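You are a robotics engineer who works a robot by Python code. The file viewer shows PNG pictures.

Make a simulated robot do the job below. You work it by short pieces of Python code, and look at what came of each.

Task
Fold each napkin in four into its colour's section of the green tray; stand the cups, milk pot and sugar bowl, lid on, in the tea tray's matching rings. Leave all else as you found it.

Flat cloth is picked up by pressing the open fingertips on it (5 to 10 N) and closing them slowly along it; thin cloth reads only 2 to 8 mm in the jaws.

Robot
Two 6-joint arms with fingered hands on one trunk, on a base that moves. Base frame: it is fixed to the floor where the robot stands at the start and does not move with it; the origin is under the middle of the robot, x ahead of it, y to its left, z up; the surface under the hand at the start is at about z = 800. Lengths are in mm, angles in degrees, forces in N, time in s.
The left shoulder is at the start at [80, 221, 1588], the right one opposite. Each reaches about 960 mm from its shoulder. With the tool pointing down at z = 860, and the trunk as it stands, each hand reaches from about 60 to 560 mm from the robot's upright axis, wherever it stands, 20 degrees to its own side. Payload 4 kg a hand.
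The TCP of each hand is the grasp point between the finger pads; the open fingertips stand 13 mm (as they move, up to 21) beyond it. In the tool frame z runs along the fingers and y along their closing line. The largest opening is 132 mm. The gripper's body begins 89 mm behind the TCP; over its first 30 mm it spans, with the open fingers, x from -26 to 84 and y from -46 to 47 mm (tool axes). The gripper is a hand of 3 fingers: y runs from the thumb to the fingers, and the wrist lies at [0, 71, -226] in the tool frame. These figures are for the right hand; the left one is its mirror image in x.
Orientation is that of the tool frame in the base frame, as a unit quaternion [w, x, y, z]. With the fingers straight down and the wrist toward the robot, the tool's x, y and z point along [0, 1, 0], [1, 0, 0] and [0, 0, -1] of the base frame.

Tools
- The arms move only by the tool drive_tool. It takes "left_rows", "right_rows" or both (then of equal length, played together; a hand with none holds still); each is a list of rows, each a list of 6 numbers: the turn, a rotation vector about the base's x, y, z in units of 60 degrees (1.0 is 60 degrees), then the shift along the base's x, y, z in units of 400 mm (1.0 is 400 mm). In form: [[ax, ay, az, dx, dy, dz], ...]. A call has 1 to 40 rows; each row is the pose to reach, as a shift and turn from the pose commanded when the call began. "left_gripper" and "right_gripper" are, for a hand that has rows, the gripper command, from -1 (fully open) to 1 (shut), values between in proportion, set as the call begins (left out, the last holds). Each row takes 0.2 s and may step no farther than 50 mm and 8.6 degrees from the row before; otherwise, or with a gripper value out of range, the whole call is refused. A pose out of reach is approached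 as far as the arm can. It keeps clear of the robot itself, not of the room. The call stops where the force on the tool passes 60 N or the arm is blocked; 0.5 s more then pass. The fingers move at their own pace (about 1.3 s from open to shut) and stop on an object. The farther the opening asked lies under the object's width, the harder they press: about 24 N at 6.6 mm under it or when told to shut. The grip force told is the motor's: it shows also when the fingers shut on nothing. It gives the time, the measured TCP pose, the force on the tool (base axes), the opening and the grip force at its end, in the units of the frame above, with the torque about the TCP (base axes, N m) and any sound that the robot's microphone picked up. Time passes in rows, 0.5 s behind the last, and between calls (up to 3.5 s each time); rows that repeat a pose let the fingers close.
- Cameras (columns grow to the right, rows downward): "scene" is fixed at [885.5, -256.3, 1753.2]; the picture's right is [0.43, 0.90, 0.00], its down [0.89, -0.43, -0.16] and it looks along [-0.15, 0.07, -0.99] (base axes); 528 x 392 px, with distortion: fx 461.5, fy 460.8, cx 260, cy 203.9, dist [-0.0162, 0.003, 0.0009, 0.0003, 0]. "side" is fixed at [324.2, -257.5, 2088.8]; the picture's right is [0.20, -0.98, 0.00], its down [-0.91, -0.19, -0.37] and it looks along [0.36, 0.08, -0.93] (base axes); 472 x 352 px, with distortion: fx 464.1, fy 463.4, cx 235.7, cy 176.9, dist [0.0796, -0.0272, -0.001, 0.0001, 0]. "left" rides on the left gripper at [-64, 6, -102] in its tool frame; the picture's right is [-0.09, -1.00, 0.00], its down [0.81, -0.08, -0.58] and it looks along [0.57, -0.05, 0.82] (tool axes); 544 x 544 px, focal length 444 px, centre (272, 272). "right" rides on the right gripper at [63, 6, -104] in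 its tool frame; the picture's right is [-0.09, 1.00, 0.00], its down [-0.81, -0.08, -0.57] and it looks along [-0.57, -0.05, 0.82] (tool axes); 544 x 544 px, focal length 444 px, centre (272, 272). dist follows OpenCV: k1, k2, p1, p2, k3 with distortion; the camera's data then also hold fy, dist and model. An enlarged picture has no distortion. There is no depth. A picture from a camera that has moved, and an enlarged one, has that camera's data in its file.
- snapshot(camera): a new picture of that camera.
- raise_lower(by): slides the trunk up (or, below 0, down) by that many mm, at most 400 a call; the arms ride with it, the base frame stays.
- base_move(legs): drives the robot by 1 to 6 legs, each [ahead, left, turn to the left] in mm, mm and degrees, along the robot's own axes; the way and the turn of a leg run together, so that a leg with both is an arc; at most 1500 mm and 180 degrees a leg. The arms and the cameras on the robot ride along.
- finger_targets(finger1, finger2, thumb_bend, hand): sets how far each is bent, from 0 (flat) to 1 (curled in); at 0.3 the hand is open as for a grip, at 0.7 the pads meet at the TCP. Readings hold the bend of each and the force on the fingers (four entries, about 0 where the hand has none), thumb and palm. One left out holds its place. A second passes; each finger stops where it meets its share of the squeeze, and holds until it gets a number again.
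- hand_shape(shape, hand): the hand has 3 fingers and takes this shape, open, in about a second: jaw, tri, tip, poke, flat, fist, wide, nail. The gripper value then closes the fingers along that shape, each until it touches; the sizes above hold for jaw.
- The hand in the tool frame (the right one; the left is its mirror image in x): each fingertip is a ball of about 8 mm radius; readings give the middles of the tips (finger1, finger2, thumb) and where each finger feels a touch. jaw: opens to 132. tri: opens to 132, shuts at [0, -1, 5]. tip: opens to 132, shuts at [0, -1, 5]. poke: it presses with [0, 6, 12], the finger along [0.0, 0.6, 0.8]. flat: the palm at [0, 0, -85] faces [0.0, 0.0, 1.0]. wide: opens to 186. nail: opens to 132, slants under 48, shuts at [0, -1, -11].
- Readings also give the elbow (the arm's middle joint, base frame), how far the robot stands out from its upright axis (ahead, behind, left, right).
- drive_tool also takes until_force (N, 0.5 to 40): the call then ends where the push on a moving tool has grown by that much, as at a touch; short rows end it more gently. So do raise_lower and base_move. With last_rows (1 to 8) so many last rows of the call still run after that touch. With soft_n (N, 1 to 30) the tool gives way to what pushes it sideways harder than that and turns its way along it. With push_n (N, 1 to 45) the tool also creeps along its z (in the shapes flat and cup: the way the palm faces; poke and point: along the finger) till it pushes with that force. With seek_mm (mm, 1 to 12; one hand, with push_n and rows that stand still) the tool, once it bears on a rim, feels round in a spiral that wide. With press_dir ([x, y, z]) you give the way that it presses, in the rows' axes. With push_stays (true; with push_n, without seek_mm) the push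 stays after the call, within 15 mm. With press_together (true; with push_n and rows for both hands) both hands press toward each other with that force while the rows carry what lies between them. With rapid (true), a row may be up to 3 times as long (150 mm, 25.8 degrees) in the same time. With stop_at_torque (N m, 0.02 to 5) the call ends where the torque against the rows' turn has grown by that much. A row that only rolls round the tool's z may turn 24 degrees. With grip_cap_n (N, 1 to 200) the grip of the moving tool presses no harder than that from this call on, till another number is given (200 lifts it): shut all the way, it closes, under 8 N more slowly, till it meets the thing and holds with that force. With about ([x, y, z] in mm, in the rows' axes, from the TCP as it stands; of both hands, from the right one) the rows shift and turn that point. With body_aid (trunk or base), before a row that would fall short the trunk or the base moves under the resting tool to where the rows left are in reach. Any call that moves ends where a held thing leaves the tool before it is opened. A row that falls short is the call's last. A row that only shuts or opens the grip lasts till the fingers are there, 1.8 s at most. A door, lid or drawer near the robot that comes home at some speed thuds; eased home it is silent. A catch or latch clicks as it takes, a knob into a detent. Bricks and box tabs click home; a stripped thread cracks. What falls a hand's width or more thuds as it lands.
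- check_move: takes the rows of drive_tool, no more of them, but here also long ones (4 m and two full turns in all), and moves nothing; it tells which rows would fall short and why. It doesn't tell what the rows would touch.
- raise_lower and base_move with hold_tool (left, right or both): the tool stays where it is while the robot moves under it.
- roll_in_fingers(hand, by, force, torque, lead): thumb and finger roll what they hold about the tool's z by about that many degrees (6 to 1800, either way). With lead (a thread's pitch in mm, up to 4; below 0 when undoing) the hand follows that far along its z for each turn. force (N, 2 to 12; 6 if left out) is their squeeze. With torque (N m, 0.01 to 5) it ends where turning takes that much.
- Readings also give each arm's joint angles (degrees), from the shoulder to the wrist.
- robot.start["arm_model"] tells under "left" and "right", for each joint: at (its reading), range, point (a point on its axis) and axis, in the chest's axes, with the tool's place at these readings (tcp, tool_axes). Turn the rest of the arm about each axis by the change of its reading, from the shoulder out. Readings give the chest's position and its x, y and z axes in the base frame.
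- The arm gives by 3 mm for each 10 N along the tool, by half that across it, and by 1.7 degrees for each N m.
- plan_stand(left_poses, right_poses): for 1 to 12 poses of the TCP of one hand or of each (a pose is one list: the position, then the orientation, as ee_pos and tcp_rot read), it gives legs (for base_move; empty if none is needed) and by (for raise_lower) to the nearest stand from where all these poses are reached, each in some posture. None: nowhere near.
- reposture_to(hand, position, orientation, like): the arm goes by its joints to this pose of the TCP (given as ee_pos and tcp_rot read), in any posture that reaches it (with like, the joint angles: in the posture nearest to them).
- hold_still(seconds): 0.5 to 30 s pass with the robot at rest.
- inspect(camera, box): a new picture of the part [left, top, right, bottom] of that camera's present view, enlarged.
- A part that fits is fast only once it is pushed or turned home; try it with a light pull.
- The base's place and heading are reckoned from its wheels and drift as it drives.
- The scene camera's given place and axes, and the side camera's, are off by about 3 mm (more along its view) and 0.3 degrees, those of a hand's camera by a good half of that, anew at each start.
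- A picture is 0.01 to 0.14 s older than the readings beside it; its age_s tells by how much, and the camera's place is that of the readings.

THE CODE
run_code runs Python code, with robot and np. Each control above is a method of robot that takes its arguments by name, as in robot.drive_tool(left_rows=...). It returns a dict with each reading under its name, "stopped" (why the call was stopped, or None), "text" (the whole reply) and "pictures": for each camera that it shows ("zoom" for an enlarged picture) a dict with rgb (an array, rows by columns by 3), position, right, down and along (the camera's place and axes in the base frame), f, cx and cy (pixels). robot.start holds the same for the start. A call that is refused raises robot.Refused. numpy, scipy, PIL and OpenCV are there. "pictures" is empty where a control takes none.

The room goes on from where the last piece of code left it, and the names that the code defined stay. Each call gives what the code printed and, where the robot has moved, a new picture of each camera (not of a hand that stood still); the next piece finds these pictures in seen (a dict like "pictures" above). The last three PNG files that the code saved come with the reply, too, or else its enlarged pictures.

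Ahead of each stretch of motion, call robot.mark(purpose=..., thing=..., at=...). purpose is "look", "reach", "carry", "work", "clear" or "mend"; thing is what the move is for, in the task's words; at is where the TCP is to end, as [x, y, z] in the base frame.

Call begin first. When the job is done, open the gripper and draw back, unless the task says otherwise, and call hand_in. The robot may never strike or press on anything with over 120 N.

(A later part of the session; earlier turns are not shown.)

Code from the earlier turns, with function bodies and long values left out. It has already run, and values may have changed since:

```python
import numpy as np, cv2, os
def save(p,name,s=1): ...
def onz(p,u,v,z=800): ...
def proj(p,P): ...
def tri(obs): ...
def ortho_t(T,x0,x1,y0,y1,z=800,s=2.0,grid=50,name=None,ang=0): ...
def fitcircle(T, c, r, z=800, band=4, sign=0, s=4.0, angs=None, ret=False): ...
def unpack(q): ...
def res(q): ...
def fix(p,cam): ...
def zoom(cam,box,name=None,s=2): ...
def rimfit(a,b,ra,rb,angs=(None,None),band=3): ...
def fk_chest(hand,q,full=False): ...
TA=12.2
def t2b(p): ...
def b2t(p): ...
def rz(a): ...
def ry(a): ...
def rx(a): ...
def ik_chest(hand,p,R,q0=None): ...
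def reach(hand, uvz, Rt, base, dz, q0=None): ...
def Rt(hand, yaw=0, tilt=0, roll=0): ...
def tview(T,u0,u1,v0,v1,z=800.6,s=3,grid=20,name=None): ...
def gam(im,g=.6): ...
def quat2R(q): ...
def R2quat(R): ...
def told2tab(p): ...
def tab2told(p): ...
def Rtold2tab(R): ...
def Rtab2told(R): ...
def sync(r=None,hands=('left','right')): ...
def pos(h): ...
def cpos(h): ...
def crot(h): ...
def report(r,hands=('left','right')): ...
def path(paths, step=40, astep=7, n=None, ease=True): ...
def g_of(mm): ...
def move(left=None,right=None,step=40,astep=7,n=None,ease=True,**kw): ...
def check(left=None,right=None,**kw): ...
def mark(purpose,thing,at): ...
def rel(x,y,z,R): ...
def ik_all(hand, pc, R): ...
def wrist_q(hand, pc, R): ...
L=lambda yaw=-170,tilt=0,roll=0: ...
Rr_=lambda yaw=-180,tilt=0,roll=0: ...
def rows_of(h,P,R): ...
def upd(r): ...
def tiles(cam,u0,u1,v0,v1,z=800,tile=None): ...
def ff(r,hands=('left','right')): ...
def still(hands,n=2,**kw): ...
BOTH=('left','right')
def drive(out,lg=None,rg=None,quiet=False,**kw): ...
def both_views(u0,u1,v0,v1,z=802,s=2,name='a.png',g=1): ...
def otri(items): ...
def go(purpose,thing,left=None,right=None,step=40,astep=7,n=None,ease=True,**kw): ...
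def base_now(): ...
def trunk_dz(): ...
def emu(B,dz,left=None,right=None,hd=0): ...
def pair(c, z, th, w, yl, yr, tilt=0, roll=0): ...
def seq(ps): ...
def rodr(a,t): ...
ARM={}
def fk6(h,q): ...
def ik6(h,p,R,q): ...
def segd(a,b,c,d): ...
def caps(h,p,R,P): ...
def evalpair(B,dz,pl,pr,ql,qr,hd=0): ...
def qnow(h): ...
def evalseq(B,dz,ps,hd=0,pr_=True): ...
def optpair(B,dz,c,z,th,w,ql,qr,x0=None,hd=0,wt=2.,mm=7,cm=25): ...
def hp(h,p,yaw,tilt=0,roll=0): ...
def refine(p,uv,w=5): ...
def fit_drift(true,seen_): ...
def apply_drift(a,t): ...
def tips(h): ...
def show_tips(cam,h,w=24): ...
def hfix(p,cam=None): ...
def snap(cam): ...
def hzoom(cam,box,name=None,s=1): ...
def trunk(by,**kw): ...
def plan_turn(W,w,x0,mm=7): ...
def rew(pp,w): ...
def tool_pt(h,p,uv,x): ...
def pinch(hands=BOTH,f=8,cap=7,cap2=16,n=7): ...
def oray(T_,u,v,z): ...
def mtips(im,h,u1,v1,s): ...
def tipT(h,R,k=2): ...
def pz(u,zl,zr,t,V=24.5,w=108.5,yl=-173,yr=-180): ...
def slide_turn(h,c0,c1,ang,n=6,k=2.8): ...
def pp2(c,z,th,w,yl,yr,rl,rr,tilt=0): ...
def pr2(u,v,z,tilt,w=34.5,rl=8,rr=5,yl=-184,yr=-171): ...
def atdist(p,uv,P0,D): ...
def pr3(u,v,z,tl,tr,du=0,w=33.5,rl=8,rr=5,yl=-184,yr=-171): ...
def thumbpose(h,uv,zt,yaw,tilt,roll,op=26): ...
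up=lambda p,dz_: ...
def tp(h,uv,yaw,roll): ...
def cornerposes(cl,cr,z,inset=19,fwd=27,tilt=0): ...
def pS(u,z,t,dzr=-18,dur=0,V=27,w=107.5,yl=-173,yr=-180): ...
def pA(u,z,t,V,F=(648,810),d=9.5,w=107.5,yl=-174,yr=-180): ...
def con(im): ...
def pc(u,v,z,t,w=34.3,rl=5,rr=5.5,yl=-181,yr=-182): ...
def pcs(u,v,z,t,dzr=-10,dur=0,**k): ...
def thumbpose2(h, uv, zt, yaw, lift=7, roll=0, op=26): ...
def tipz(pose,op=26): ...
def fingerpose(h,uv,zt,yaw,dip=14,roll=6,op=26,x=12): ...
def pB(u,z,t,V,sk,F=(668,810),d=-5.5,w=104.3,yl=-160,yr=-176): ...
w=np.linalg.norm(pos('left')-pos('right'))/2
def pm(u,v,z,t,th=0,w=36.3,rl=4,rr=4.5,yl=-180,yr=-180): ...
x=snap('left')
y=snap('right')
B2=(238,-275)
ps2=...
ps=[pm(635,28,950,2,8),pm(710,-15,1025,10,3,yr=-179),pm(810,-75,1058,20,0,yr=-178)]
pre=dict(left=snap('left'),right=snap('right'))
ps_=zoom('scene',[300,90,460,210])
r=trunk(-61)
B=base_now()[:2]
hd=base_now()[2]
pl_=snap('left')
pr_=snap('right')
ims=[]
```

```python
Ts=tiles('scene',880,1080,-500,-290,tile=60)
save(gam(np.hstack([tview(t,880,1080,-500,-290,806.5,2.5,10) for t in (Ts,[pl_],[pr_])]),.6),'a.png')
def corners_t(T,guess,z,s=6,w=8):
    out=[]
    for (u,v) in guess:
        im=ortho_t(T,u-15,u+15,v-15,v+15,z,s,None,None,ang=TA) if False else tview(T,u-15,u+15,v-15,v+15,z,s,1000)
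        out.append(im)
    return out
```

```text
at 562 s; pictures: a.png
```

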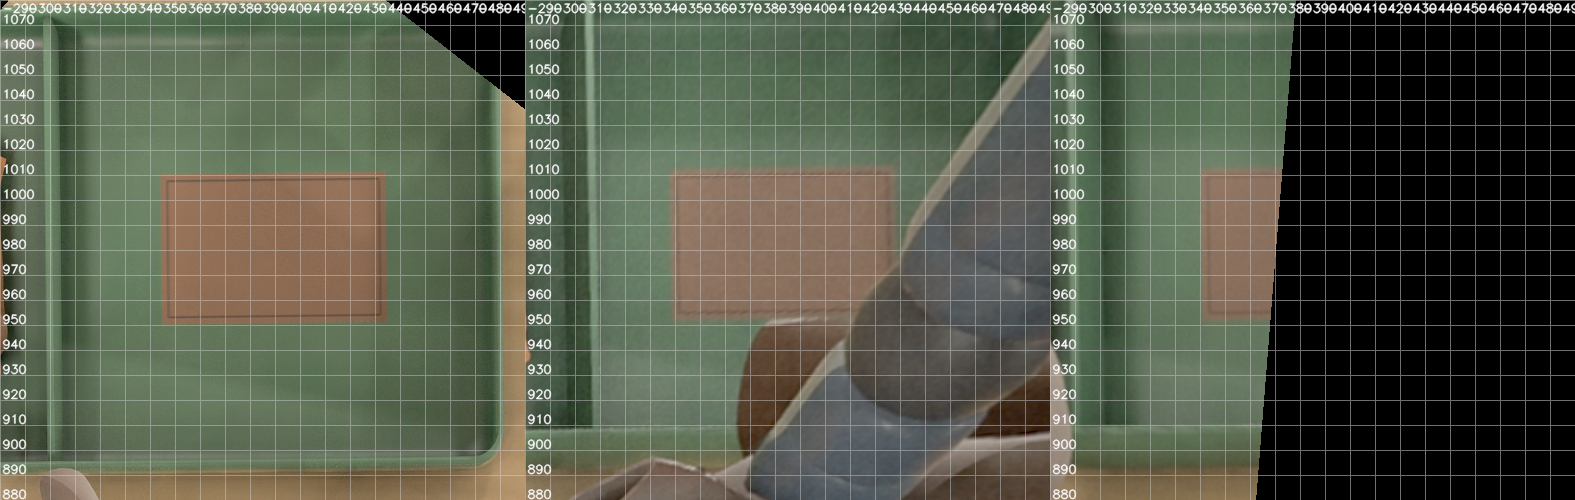

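```python
true=[(1009.8,-354.7),(1011,-444),(950.6,-355.2),(1009.8,-354.7),(950.6,-355.2)]
seen_=[(1012,-348),(1013.5,-437.7),(952,-349.2),(1011.5,-350.2),(952,-351)]
apply_drift(*fit_drift([t2b([*p,806.5]) for p in true],[t2b([*p,806.5]) for p in seen_]))
B=base_now()[:2];hd=base_now()[2];print(B,hd,pos('left'),pos('right'))
km=dict(w=35.9,rl=5,rr=5.5,yl=-180,yr=-175)
ps=[pm(900,-360,1003,28,**{**km,'yr':-177}),pm(1010,-397,992,40,**km),pm(1088,-401,968,47,**km)]
ps2=[pm(1088,-401,942,48,**km),pm(1050,-401,925,44,**km),pm(1015,-401,900,39,**km),pm(980,-401,875,33,**km),pm(945,-401,848,25,**km)]
evalseq(B,200,ps+ps2,hd=hd)
r=go('carry','brown napkin',*seq(ps),step=32);ff(r)
pl_=snap('left');pr_=snap('right')
save(gam(np.hstack([pl_['rgb'],pr_['rgb']]),.6),'b.png',1.2)
sd=zoom('side',[215,55,315,130]);save(gam(sd['rgb'],.6),'a.png',2)
```

```text
corr [-0.42 -0.63 -5.8 ] res [ 0.5  1.8  0.   1.  -0.8  1.1  0.4 -2.  -0.1 -1.9 -0.8]
(np.float64(241.7576202246971), np.float64(-294.6763328380061)) -0.34538987808292454 [ 809.86 -276.97  996.8 ] [ 808.93 -349.97  997.1 ]
0 [ -29.   18.  100.  -29.  -56. -148.] 24 [ -14.   12.  109.  -13.  -54. -161.] 11 clear -14
1 [ -28.   30.   73.  -48.  -34. -129.] 43 [  -8.   20.   89.  -13.  -30. -160.] 12 clear -17
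2 [-26.  42.  43. -93. -22. -82.] 41 [  -7.   29.   66.  -33.  -10. -140.] 32 clear -17
3 [ -26.   44.   34. -111.  -24.  -63.] 32 [  -7.   29.   60.  -67.   -6. -105.] 58 clear -17
4 [-27.  36.  49. -87. -24. -87.] 47 [  -7.   24.   69.  -32.  -11. -141.] 31 clear -17
5 [ -28.   32.   55.  -71.  -26. -102.] 53 [  -7.   19.   74.  -21.  -16. -150.] 22 clear -17
6 [ -29.   28.   60.  -57.  -30. -114.] 58 [  -8.   16.   78.  -16.  -23. -156.] 16 clear -17
7 [ -30.   26.   63.  -44.  -35. -125.] 47 [  -8.   14.   81.  -11.  -31. -159.] 13 clear -17
t 566.1 stopped None
  left [1087.8 -364.6  967.9] F [2.7, -3.3, -0.3] open 0.0 grip 16.3 q [-26.0, 41.6, 0.0, 44.7, -91.4, -22.4, -84.0]
  right [1088.5 -436.2  966.9] F [-2.9, 4.9, -1.1] open 0.0 grip 16.1 q [-6.7, 28.9, 0.0, 66.4, -34.6, -9.7, -138.0]
   left fingers [0.1, 0.0, 0.1, 0.0, 0.1, 0.0] tips [[-11.8, 13.9, 2.3], [12.7, 10.1, 7.7], [-0.4, 0.7, 3.2]] tq [0.11, 0.07, 0.12]
   right fingers [0.0, 0.1, 0.1, 0.1, 0.0, 0.1] tips [[12.4, 9.1, 4.0], [-11.8, 6.4, 6.2], [0.2, -6.3, 3.1]] tq [-0.09, -0.23, -0.34]
at 566 s; pictures: scene, right, left, side, b.png, a.png
```

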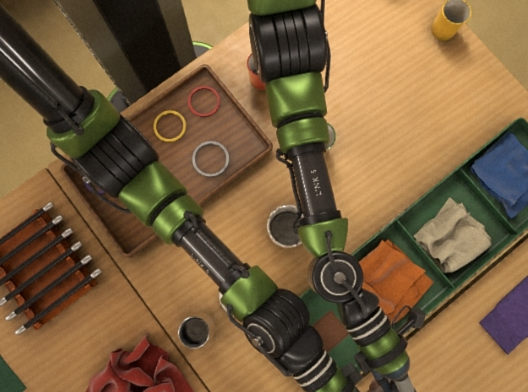

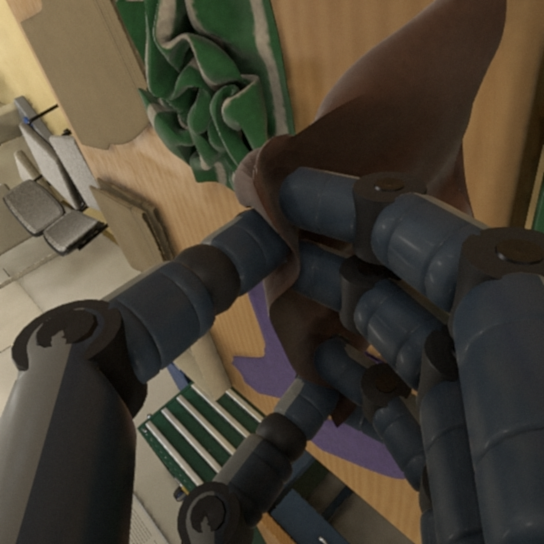

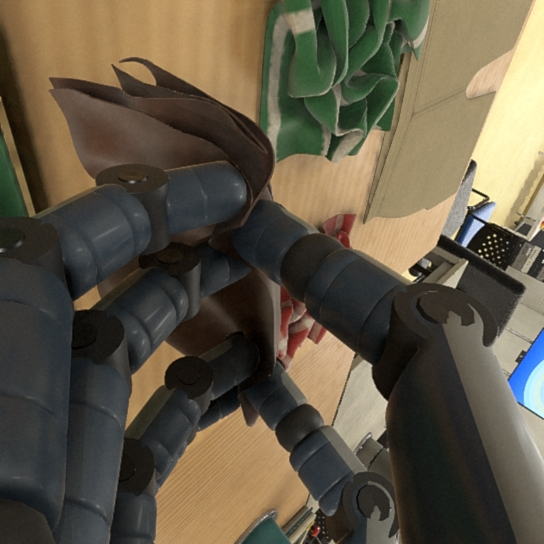

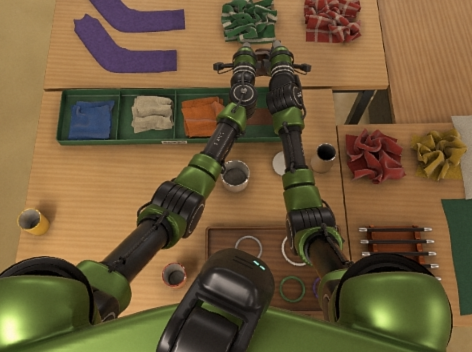

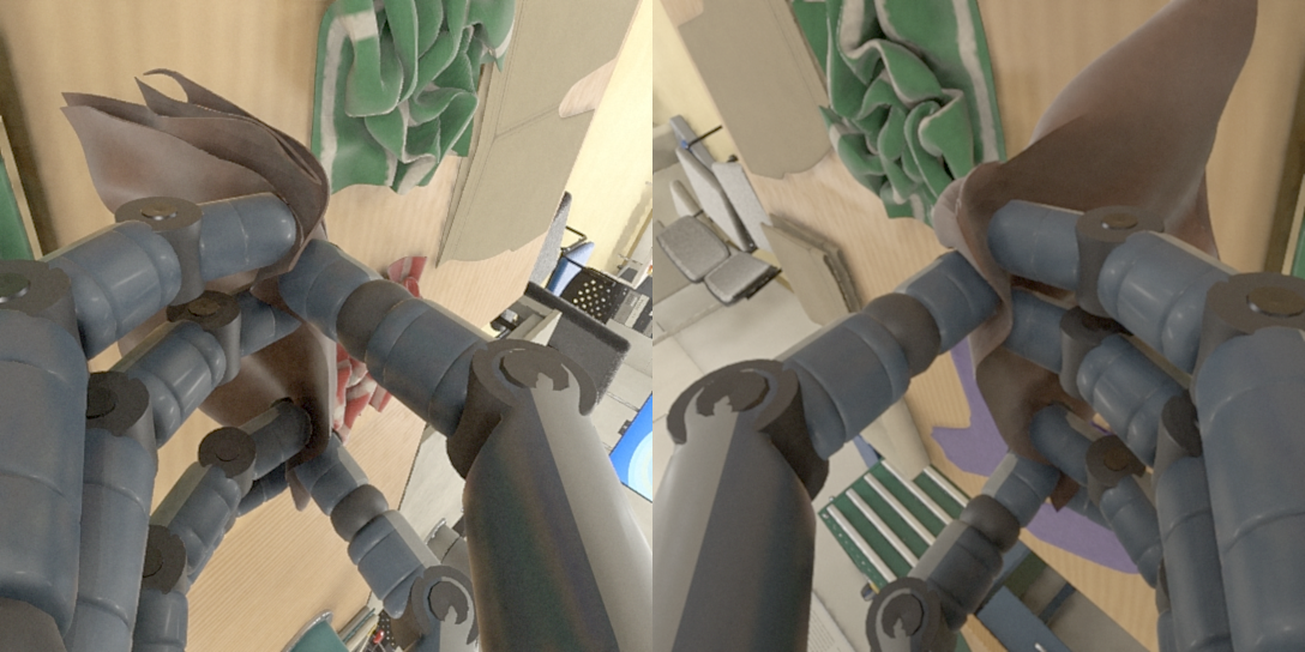

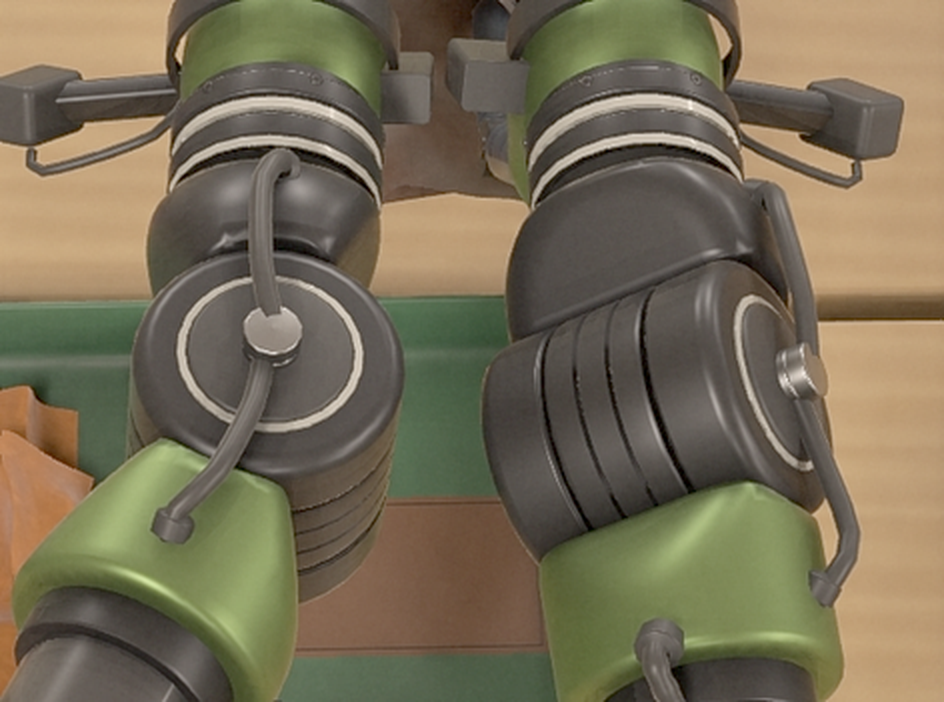

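```python
for D in (105,118):
    print(D,'NL',atdist(pl_,(50,80),pos('left'),D).round(0),'FL',atdist(pl_,(122,62),pos('left'),D).round(0),'NR',atdist(pr_,(500,-12),pos('right'),D).round(0),'FR',atdist(pr_,(238,175),pos('right'),D).round(0))
print([b2t(onz(sd,440/2,192/2,z)).round(0) for z in (850,865)])
```

```text
105 NL [1083. -350.  864.] FL [1111. -347.  867.] NR [1084. -472.  868.] FR [1177. -408.  918.]
118 NL [1089. -355.  850.] FL [1119. -351.  855.] NR [1091. -469.  853.] FR [1187. -402.  911.]
[array([1102., -411.,  850.]), array([1092., -410.,  865.])]
at 566 s; pictures: none, as the robot has not moved
```

```python
km=dict(w=35.5,rl=5,rr=5.5,yl=-180,yr=-176)
ps=[pm(1080,-393,945,46,**km),pm(1048,-391,924,43,**km),pm(1012,-391,900,38,**km),pm(975,-391,876,32,**km),pm(944,-391,860,26,**km)]
evalseq(B,200,ps,hd=hd)
r=go('carry','brown napkin',*seq(ps),step=17);ff(r)
pl_=snap('left');pr_=snap('right')
save(gam(np.hstack([pl_['rgb'],pr_['rgb']]),.6),'b.png',1.2)
T,T2=both_views(880,1100,-500,-290,z=808,s=3.2,g=.65)
```

```text
0 [-25.  41.  42. -96. -22. -79.] 40 [  -8.   29.   64.  -40.   -8. -133.] 39 clear -17
1 [-26.  35.  51. -81. -23. -93.] 49 [  -8.   24.   69.  -30.  -12. -143.] 29 clear -17
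2 [ -27.   30.   58.  -65.  -26. -108.] 56 [  -8.   20.   75.  -21.  -18. -152.] 20 clear -17
3 [ -29.   27.   63.  -52.  -30. -119.] 53 [  -9.   16.   79.  -16.  -24. -156.] 16 clear -17
4 [ -29.   24.   67.  -42.  -36. -127.] 45 [  -9.   14.   83.  -12.  -31. -159.] 13 clear -17
t 569.9 stopped None
  left [ 942.9 -354.1  860.2] F [2.7, -2.6, -0.2] open 0.0 grip 15.9 q [-29.3, 23.6, 0.0, 68.4, -42.0, -35.5, -128.1]
  right [ 944.  -425.9  859.2] F [-1.6, 4.4, 0.1] open 0.0 grip 15.8 q [-9.0, 13.2, 0.0, 83.2, -12.1, -30.8, -159.5]
   left fingers [0.0, 0.1, 0.0, 0.0, 0.0, 0.0] tips [[-11.8, 13.9, 2.3], [12.7, 10.1, 7.7], [-0.4, 0.7, 3.2]] tq [0.05, 0.2, 0.01]
   right fingers [0.0, 0.0, 0.0, 0.0, 0.0, 0.0] tips [[12.4, 9.1, 4.0], [-11.8, 6.4, 6.2], [0.2, -6.3, 3.1]] tq [-0.18, -0.05, -0.17]
at 570 s; pictures: scene, right, left, side, b.png, a.png
```

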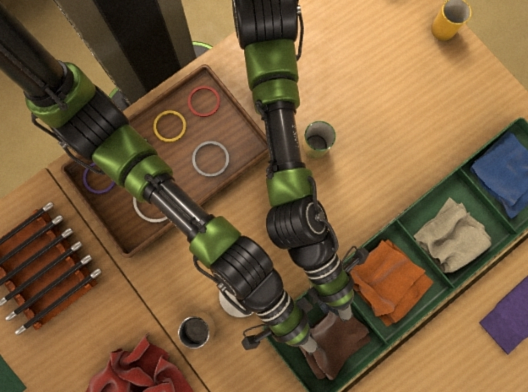

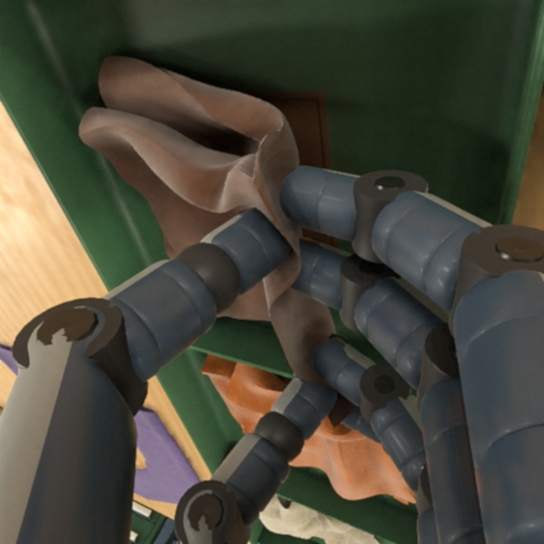

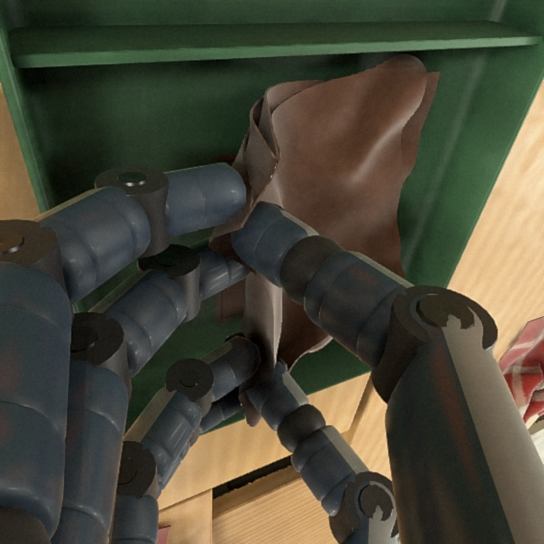

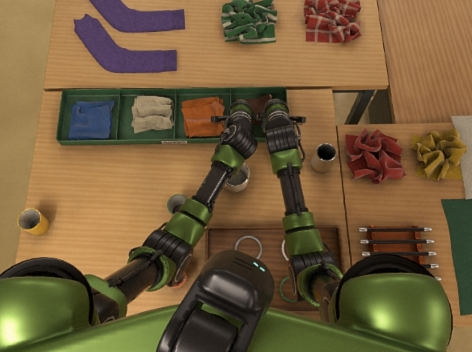

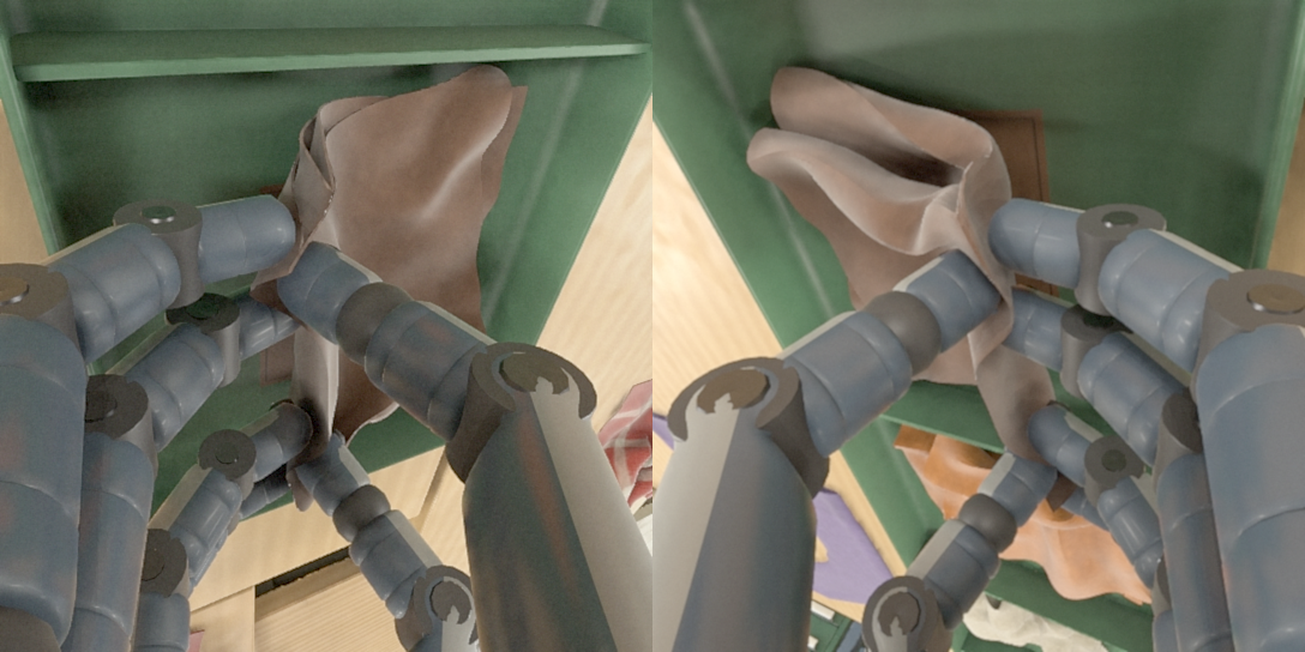

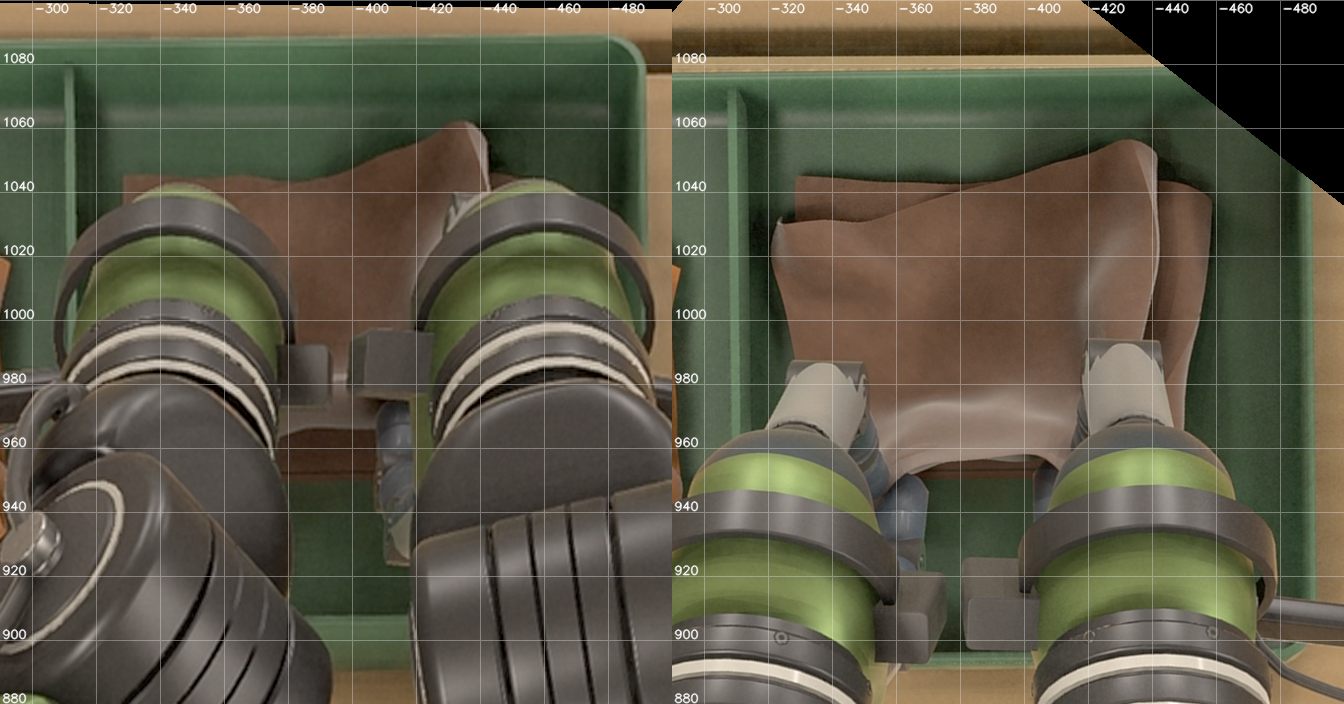

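```python
km=dict(w=35.5,rl=5,rr=5.5,yl=-180,yr=-177)
r=go('carry','brown napkin',*seq([pm(937,-394,852,28,**km)]),step=6,astep=5,quiet=True)
mark('clear','brown napkin',(905,-355,905))
r=still(BOTH,2,lg=18,rg=18,quiet=True)
km['w']=37
r=go('clear','brown napkin',*seq([pm(921,-394,860,28,**km),pm(908,-394,885,26,**km),pm(900,-392,915,22,**{**km,'w':42})]),step=14)
pl_=snap('left');pr_=snap('right')
save(gam(np.hstack([pl_['rgb'],pr_['rgb']]),.6),'b.png',1.2)
T,T2=both_views(880,1100,-500,-290,z=810,s=3.2,g=.65)
```

```text
t 575.1 stopped None
  left [ 899.1 -349.2  914.8] F [1.5, -1.3, -0.9] open 18.9 grip 0.1 q [-30.7, 19.0, 0.0, 86.1, -31.3, -49.7, -140.4]
  right [ 900.  -433.6  914.7] F [-1.1, 1.6, -0.7] open 18.0 grip 0.0 q [-8.6, 9.4, 0.0, 99.4, -7.2, -46.8, -165.1]
at 575 s; pictures: scene, right, left, side, b.png, a.png
```

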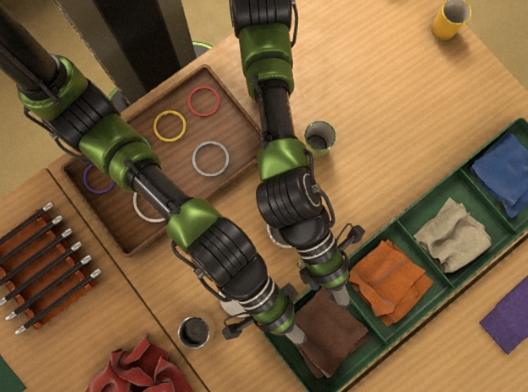

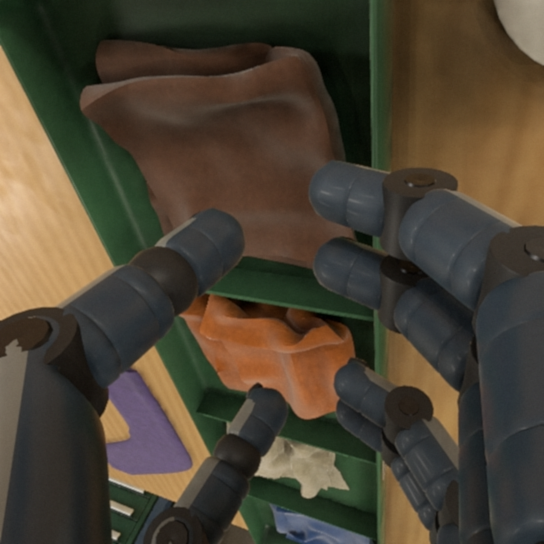

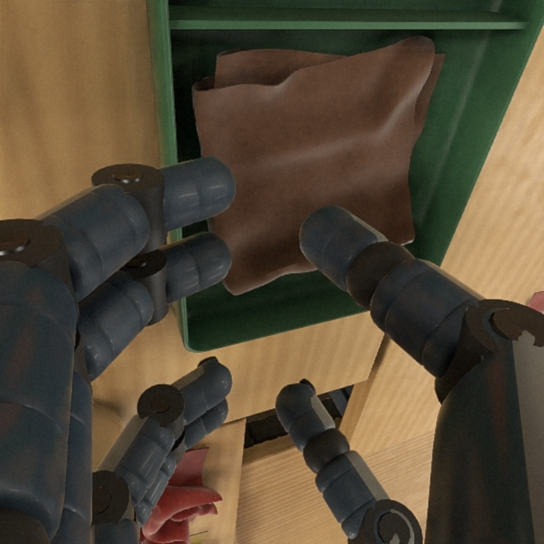

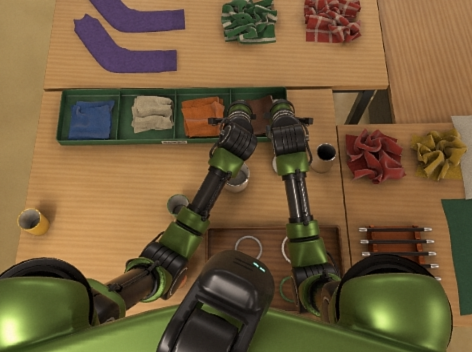

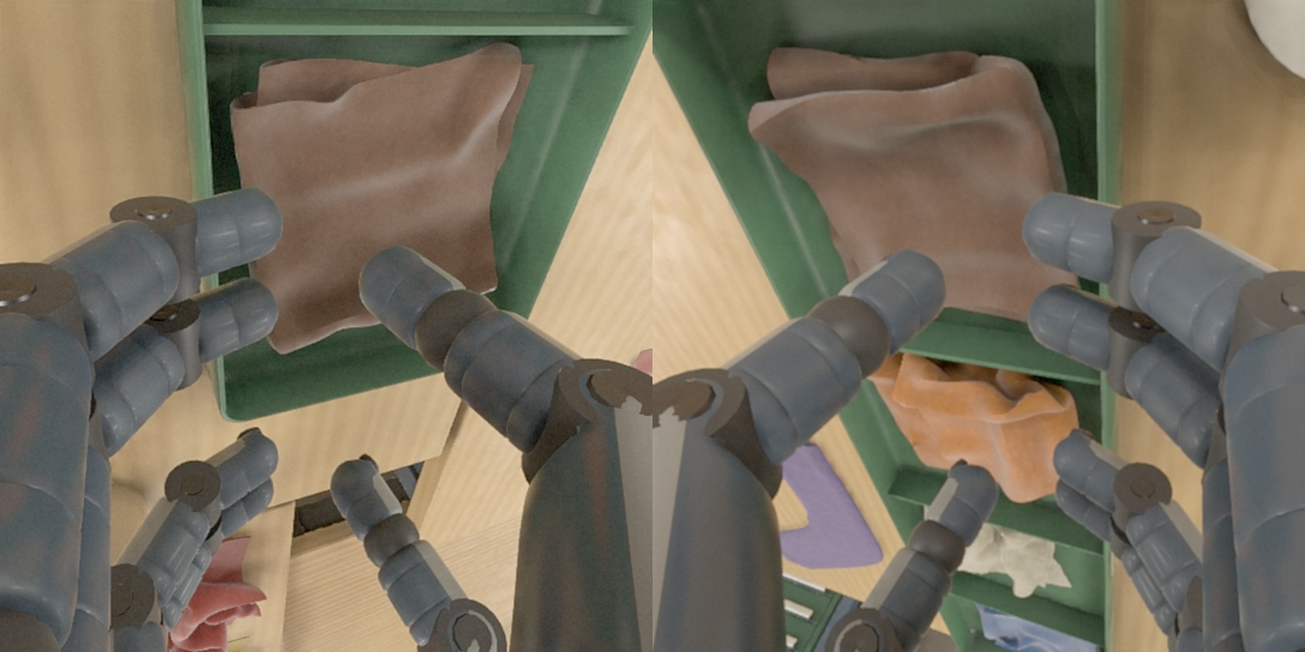

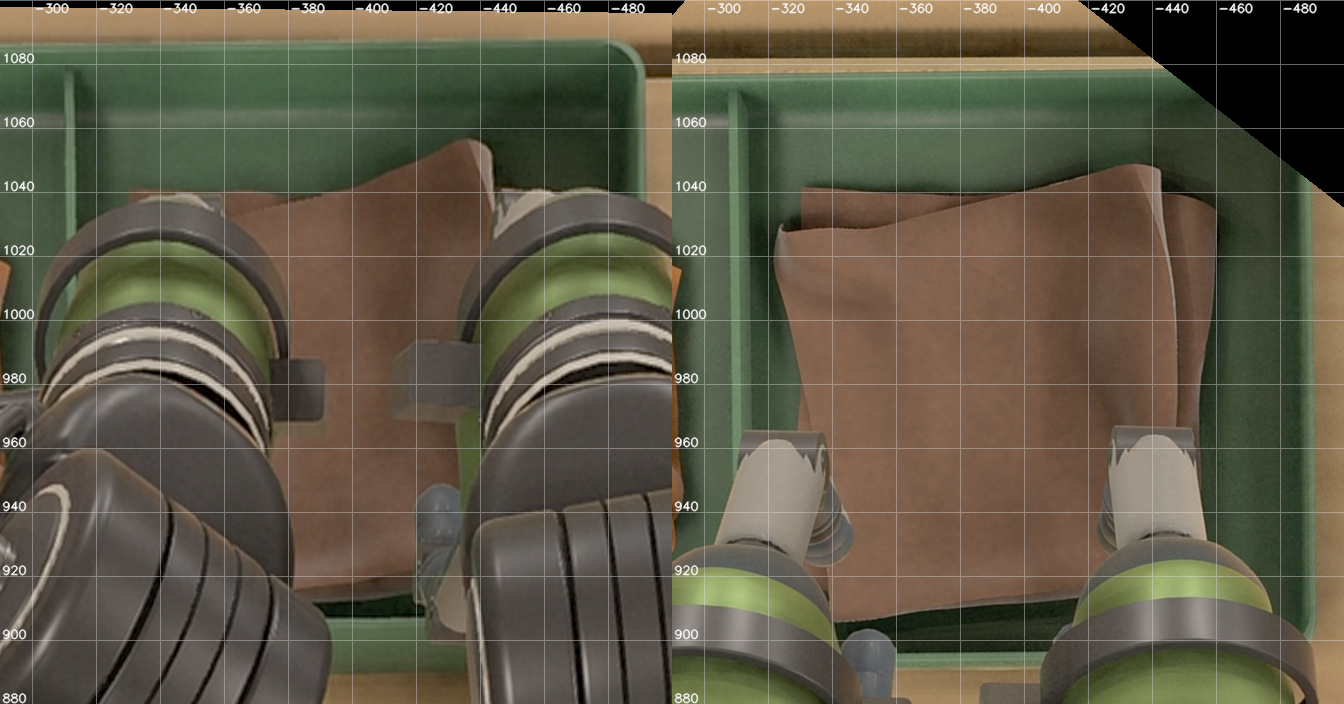

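```python
def fpose(h,uv,zt,yaw,dip,roll,x=12):
    R=Rt(h,yaw,0,roll)
    for s in (1,-1):
        R2=R@rx(s*dip)
        if (R2@[0,1,0])[2]<(R@[0,1,0])[2]: break
    o=R2@np.array([x if h=='right' else -x,74,5]);return (np.array([uv[0],uv[1],zt],float)-o,R2)
aL=fpose('left',(1025.5,-205),819,-176,27,13);eL=fpose('left',(1020.5,-178),819,-176,27,13)
aR=fpose('right',(1039,-278),818,-180,32,4)
print(aL[0],aR[0]);print(tipz(aL,131),tipz(aR,131))
ps=[pm(930,-340,925,25,w=44,rl=7,rr=5,yl=-178,yr=-178),((aL[0]+[-45,-8,62],aL[1]),(aR[0]+[-45,-16,62],aR[1])),(up(aL,25),up(aR,25)),(aL,aR),(eL,aR)]
evalseq(B,200,ps,hd=hd)
T=tiles('side',980,1070,-300,-140,tile=45);T2=tiles('scene',980,1070,-300,-140,tile=45)
save(gam(np.vstack([tview(t,980,1070,-300,-140,809,6,10) for t in (T,T2)]),.8),'a.png')
```

```text
[1089.85 -203.78  857.77] [1099.11 -269.06  862.19]
[[1026.9 -228.2  824.8]
 [1025.3 -204.9  819.4]
 [1158.  -192.2  886.6]] [[1038.7 -278.   818.4]
 [1038.7 -254.1  820.1]
 [1164.5 -271.6  898.6]]
0 [ -23.   18.   88.  -25.  -45. -145.] 27 [ -14.   14.   93.  -15.  -44. -159.] 13 clear 6
1 [ -11.   31.   65.  -17.  -32. -147.] 25 [ -22.   37.   54.  -45.  -28. -128.] 44 clear -13
2 [  -9.   42.   40.  -26.  -18. -138.] 34 [-22.  51.  23. -84. -15. -85.] -18 clear -16
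3 [  -9.   45.   30.  -40.  -12. -123.] 28 [ -22.   56.    9. -129.  -15.  -39.] -49 clear -10
4 [  -7.   41.   37.  -24.  -13. -140.] 32 [ -22.   56.    9. -129.  -15.  -39.] -49 clear 16
at 575 s; pictures: a.png
```

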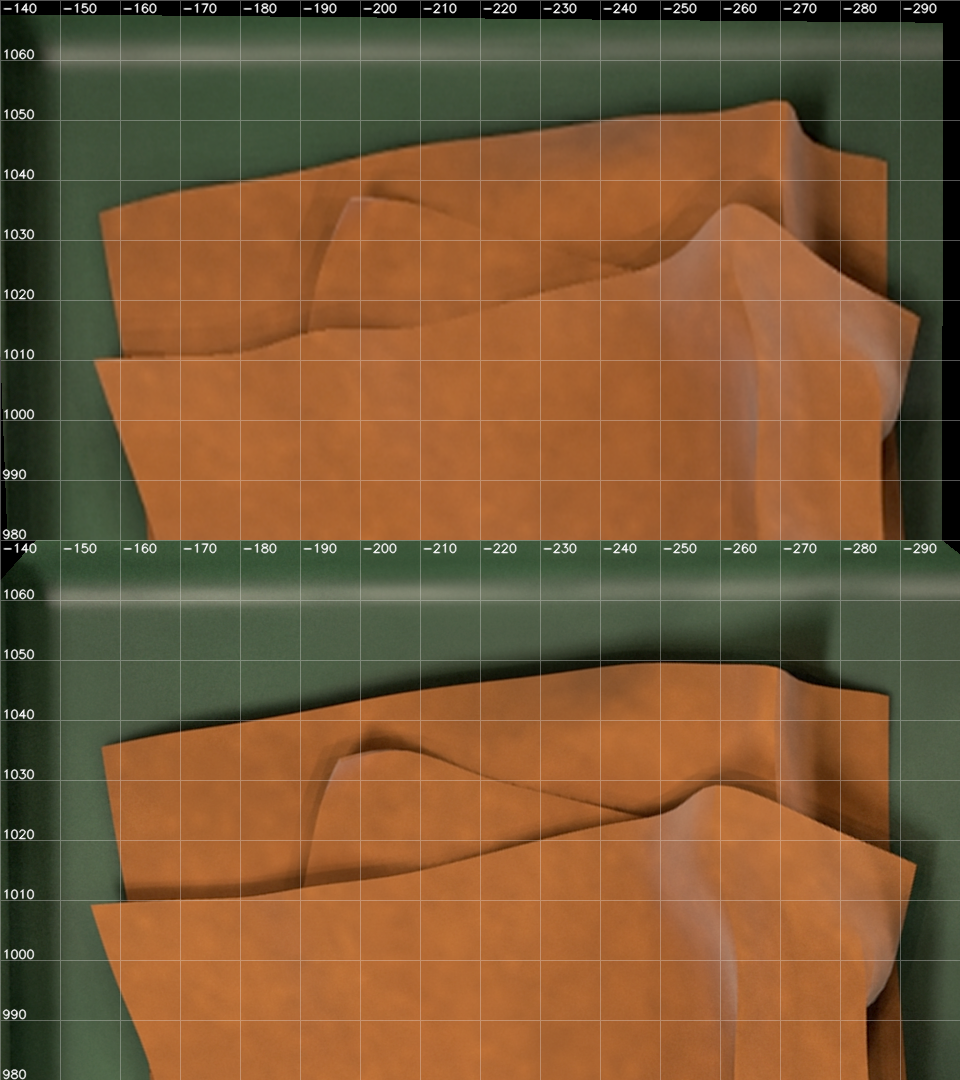

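```python
for dip in (38,42,46):
    aL=fpose('left',(1025.5,-205),820,-176,30,13);eL=fpose('left',(1020.5,-178),820,-176,30,13)
    aR=fpose('right',(1039,-277),821,-180,dip,5)
    ps=[pm(930,-340,925,28,w=44,rl=7,rr=5,yl=-178,yr=-178),((aL[0]+[-45,-8,62],aL[1]),(aR[0]+[-45,-22,56],aR[1])),(up(aL,25),up(aR,25)),(aL,aR),(eL,aR)]
    print(dip,aR[0]);evalseq(B,200,ps,hd=hd)
```

```text
38 [1094.23 -269.36  871.36]
0 [ -24.   17.   88.  -28.  -42. -143.] 29 [ -15.   13.   94.  -17.  -40. -157.] 15 clear 6
1 [ -11.   29.   68.  -21.  -30. -144.] 28 [ -22.   33.   59.  -56.  -24. -117.] 55 clear -5
2 [ -10.   39.   44.  -32.  -17. -133.] 39 [ -22.   55.   12. -116.  -23.  -52.] 10 clear -20
3 [ -10.   42.   36.  -46.  -12. -117.] 34 [ -22.   49.   21. -117.  -18.  -52.] -26 clear -13
4 [  -7.   39.   42.  -31.  -13. -133.] 39 [ -22.   49.   21. -117.  -18.  -52.] -26 clear 12
42 [1090.65 -269.69  875.07]
0 [ -24.   17.   88.  -28.  -42. -143.] 29 [ -15.   13.   94.  -17.  -40. -157.] 15 clear 6
1 [ -11.   29.   68.  -21.  -30. -144.] 28 [ -22.   31.   61.  -66.  -23. -107.] 59 clear -1
2 [ -10.   39.   44.  -32.  -17. -133.] 39 [ -23.   47.   25. -112.  -23.  -58.] 23 clear -16
3 [ -10.   42.   36.  -46.  -12. -117.] 34 [ -23.   60.   -3. -145.  -33.  -22.] -14 clear -12
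4 [  -7.   39.   42.  -31.  -13. -133.] 39 [ -23.   62.   -3. -147.  -34.  -20.] -13 clear 12
46 [1086.81 -269.99  878.53]
0 [ -24.   17.   88.  -28.  -42. -143.] 29 [ -15.   13.   94.  -17.  -40. -157.] 15 clear 6
1 [ -11.   29.   68.  -21.  -30. -144.] 28 [-23.  29.  62. -78. -23. -96.] 60 clear 4
2 [ -10.   39.   44.  -32.  -17. -133.] 39 [ -23.   44.   29. -117.  -25.  -53.] 27 clear -10
3 [ -10.   42.   36.  -46.  -12. -117.] 34 [ -23.   41.   32. -122.  -24.  -48.] -8 clear -8
4 [  -7.   39.   42.  -31.  -13. -133.] 39 [ -23.   60.   -3. -147.  -39.  -19.] -7 clear 15
at 575 s; pictures: none, as the robot has not moved
```

```python
print(ARM['left']['lo'],ARM['left']['hi'],ARM['right']['lo'],ARM['right']['hi'])
aL=fpose('left',(1025.5,-205),820,-176,28,13);eL=fpose('left',(1020.5,-178),820,-176,28,13)
for dip in (34,38):
    aR=fpose('right',(1039,-277),821,-180,dip,5)
    ps=[pm(930,-340,935,28,w=44,rl=7,rr=5,yl=-178,yr=-178),((aL[0]+[-60,-25,90],aL[1]),(aR[0]+[-60,-40,84],aR[1])),(up(aL,85),up(aR,85))]
    print(dip,aR[0]);evalseq(B,200,ps,hd=hd);evalseq(B,265,[(up(aL,20),up(aR,20)),(aL,aR),(eL,aR)],hd=hd)
```

```text
[-107.  -66.    2. -164. -115. -172.] [107. 124. 147. 164. 115. 172.] [-107.  -66.    2. -164. -115. -172.] [107. 124. 147. 164. 115. 172.]
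34 [1097.55 -269.01  867.4 ]
0 [ -24.   17.   90.  -27.  -43. -144.] 28 [ -15.   13.   95.  -16.  -42. -158.] 14 clear 6
1 [ -13.   29.   74.  -19.  -37. -146.] 26 [ -20.   31.   68.  -36.  -31. -137.] 35 clear -3
2 [ -10.   39.   55.  -17.  -28. -148.] 24 [ -22.   47.   39.  -56.  -23. -115.] 37 clear -19
0 [ -10.   39.   55.  -17.  -28. -148.] 24 [ -22.   47.   39.  -56.  -23. -115.] 37 clear -19
1 [ -10.   39.   52.  -19.  -25. -145.] 27 [ -22.   49.   33.  -66.  -21. -104.] 31 clear -19
2 [  -7.   37.   55.  -13.  -26. -152.] 20 [ -22.   49.   33.  -66.  -21. -104.] 31 clear 8
38 [1094.23 -269.36  871.36]
0 [ -24.   17.   90.  -27.  -43. -144.] 28 [ -15.   13.   95.  -16.  -42. -158.] 14 clear 6
1 [ -13.   29.   74.  -19.  -37. -146.] 26 [ -21.   29.   70.  -43.  -28. -131.] 41 clear -1
2 [ -10.   39.   55.  -17.  -28. -148.] 24 [ -22.   44.   44.  -64.  -23. -109.] 42 clear -17
0 [ -10.   39.   55.  -17.  -28. -148.] 24 [ -22.   44.   44.  -64.  -23. -109.] 42 clear -17
1 [ -10.   39.   52.  -19.  -25. -145.] 27 [-22.  45.  38. -74. -21. -98.] 36 clear -17
2 [  -7.   37.   55.  -13.  -26. -152.] 20 [-22.  45.  38. -74. -21. -98.] 36 clear 9
at 575 s; pictures: none, as the robot has not moved
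```

```python
aL=fpose('left',(1025.5,-205),823,-176,28,13)
aR=fpose('right',(1039,-278),824,-180,36,5)
ps=[pm(935,-340,938,28,w=46,rl=7,rr=5,yl=-178,yr=-178),((aL[0]+[-60,-25,80],aL[1]),(aR[0]+[-60,-42,76],aR[1])),(up(aL,65),up(aR,65))]
evalseq(B,200,ps,hd=hd)
r=go('mend','orange napkin',*seq(ps),step=34,lg=132,rg=132)
mark('mend','orange napkin',aL[0])
r=trunk(-65)
print([b2t(t).round(1) for t in tips('left')],[b2t(t).round(1) for t in tips('right')])
pl_=snap('left');pr_=snap('right')
save(gam(np.hstack([pl_['rgb'],pr_['rgb']]),.8),'b.png',1.2)
T2=tiles('scene',980,1070,-300,-140,tile=45)
save(gam(np.vstack([mtips(mtips(tview(t,980,1070,-300,-140,810,5,10),'left',1070,-140,5),'right',1070,-140,5) for t in ([pl_],[pr_],T2)]),.8),'a.png')
```

```text
0 [ -23.   18.   89.  -27.  -43. -145.] 27 [ -14.   14.   95.  -15.  -42. -158.] 14 clear 10
1 [ -13.   29.   73.  -19.  -36. -145.] 27 [ -20.   30.   69.  -40.  -29. -134.] 38 clear 0
2 [ -10.   39.   52.  -19.  -26. -146.] 26 [ -22.   46.   37.  -68.  -21. -103.] 35 clear -17
t 578.7 stopped None
  left [1088.5 -202.   927.8] F [1.0, -0.4, -0.8] open 131.4 grip 0.1 q [-9.6, 38.7, 0.0, 53.9, -17.7, -26.2, -146.9]
  right [1095.7 -269.6  937.4] F [-2.2, 2.0, -0.5] open 131.1 grip 0.0 q [-21.8, 45.0, 0.0, 39.8, -65.0, -21.8, -106.4]
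t 580.0 stopped None
  left [1088.4 -202.   863.4] F [1.3, -0.8, -0.4] open 131.4 grip 0.1 q [-9.6, 38.6, 0.0, 54.0, -17.7, -26.2, -146.9]
  right [1096.  -270.   872.8] F [-1.9, 2.1, -1.0] open 131.1 grip 0.1 q [-21.8, 45.1, 0.0, 39.8, -65.1, -21.7, -106.3]
dz 264.60000000000014
[array([1024.1, -202.8,  824.3]), array([1025.7, -226. ,  829.9]), array([1156.5, -190.2,  892.6])] [array([1039.2, -277.6,  824.8]), array([1039.7, -254.3,  826.5]), array([1159.4, -272.8,  912.6])]
at 580 s; pictures: scene, right, left, side, b.png, a.png
```

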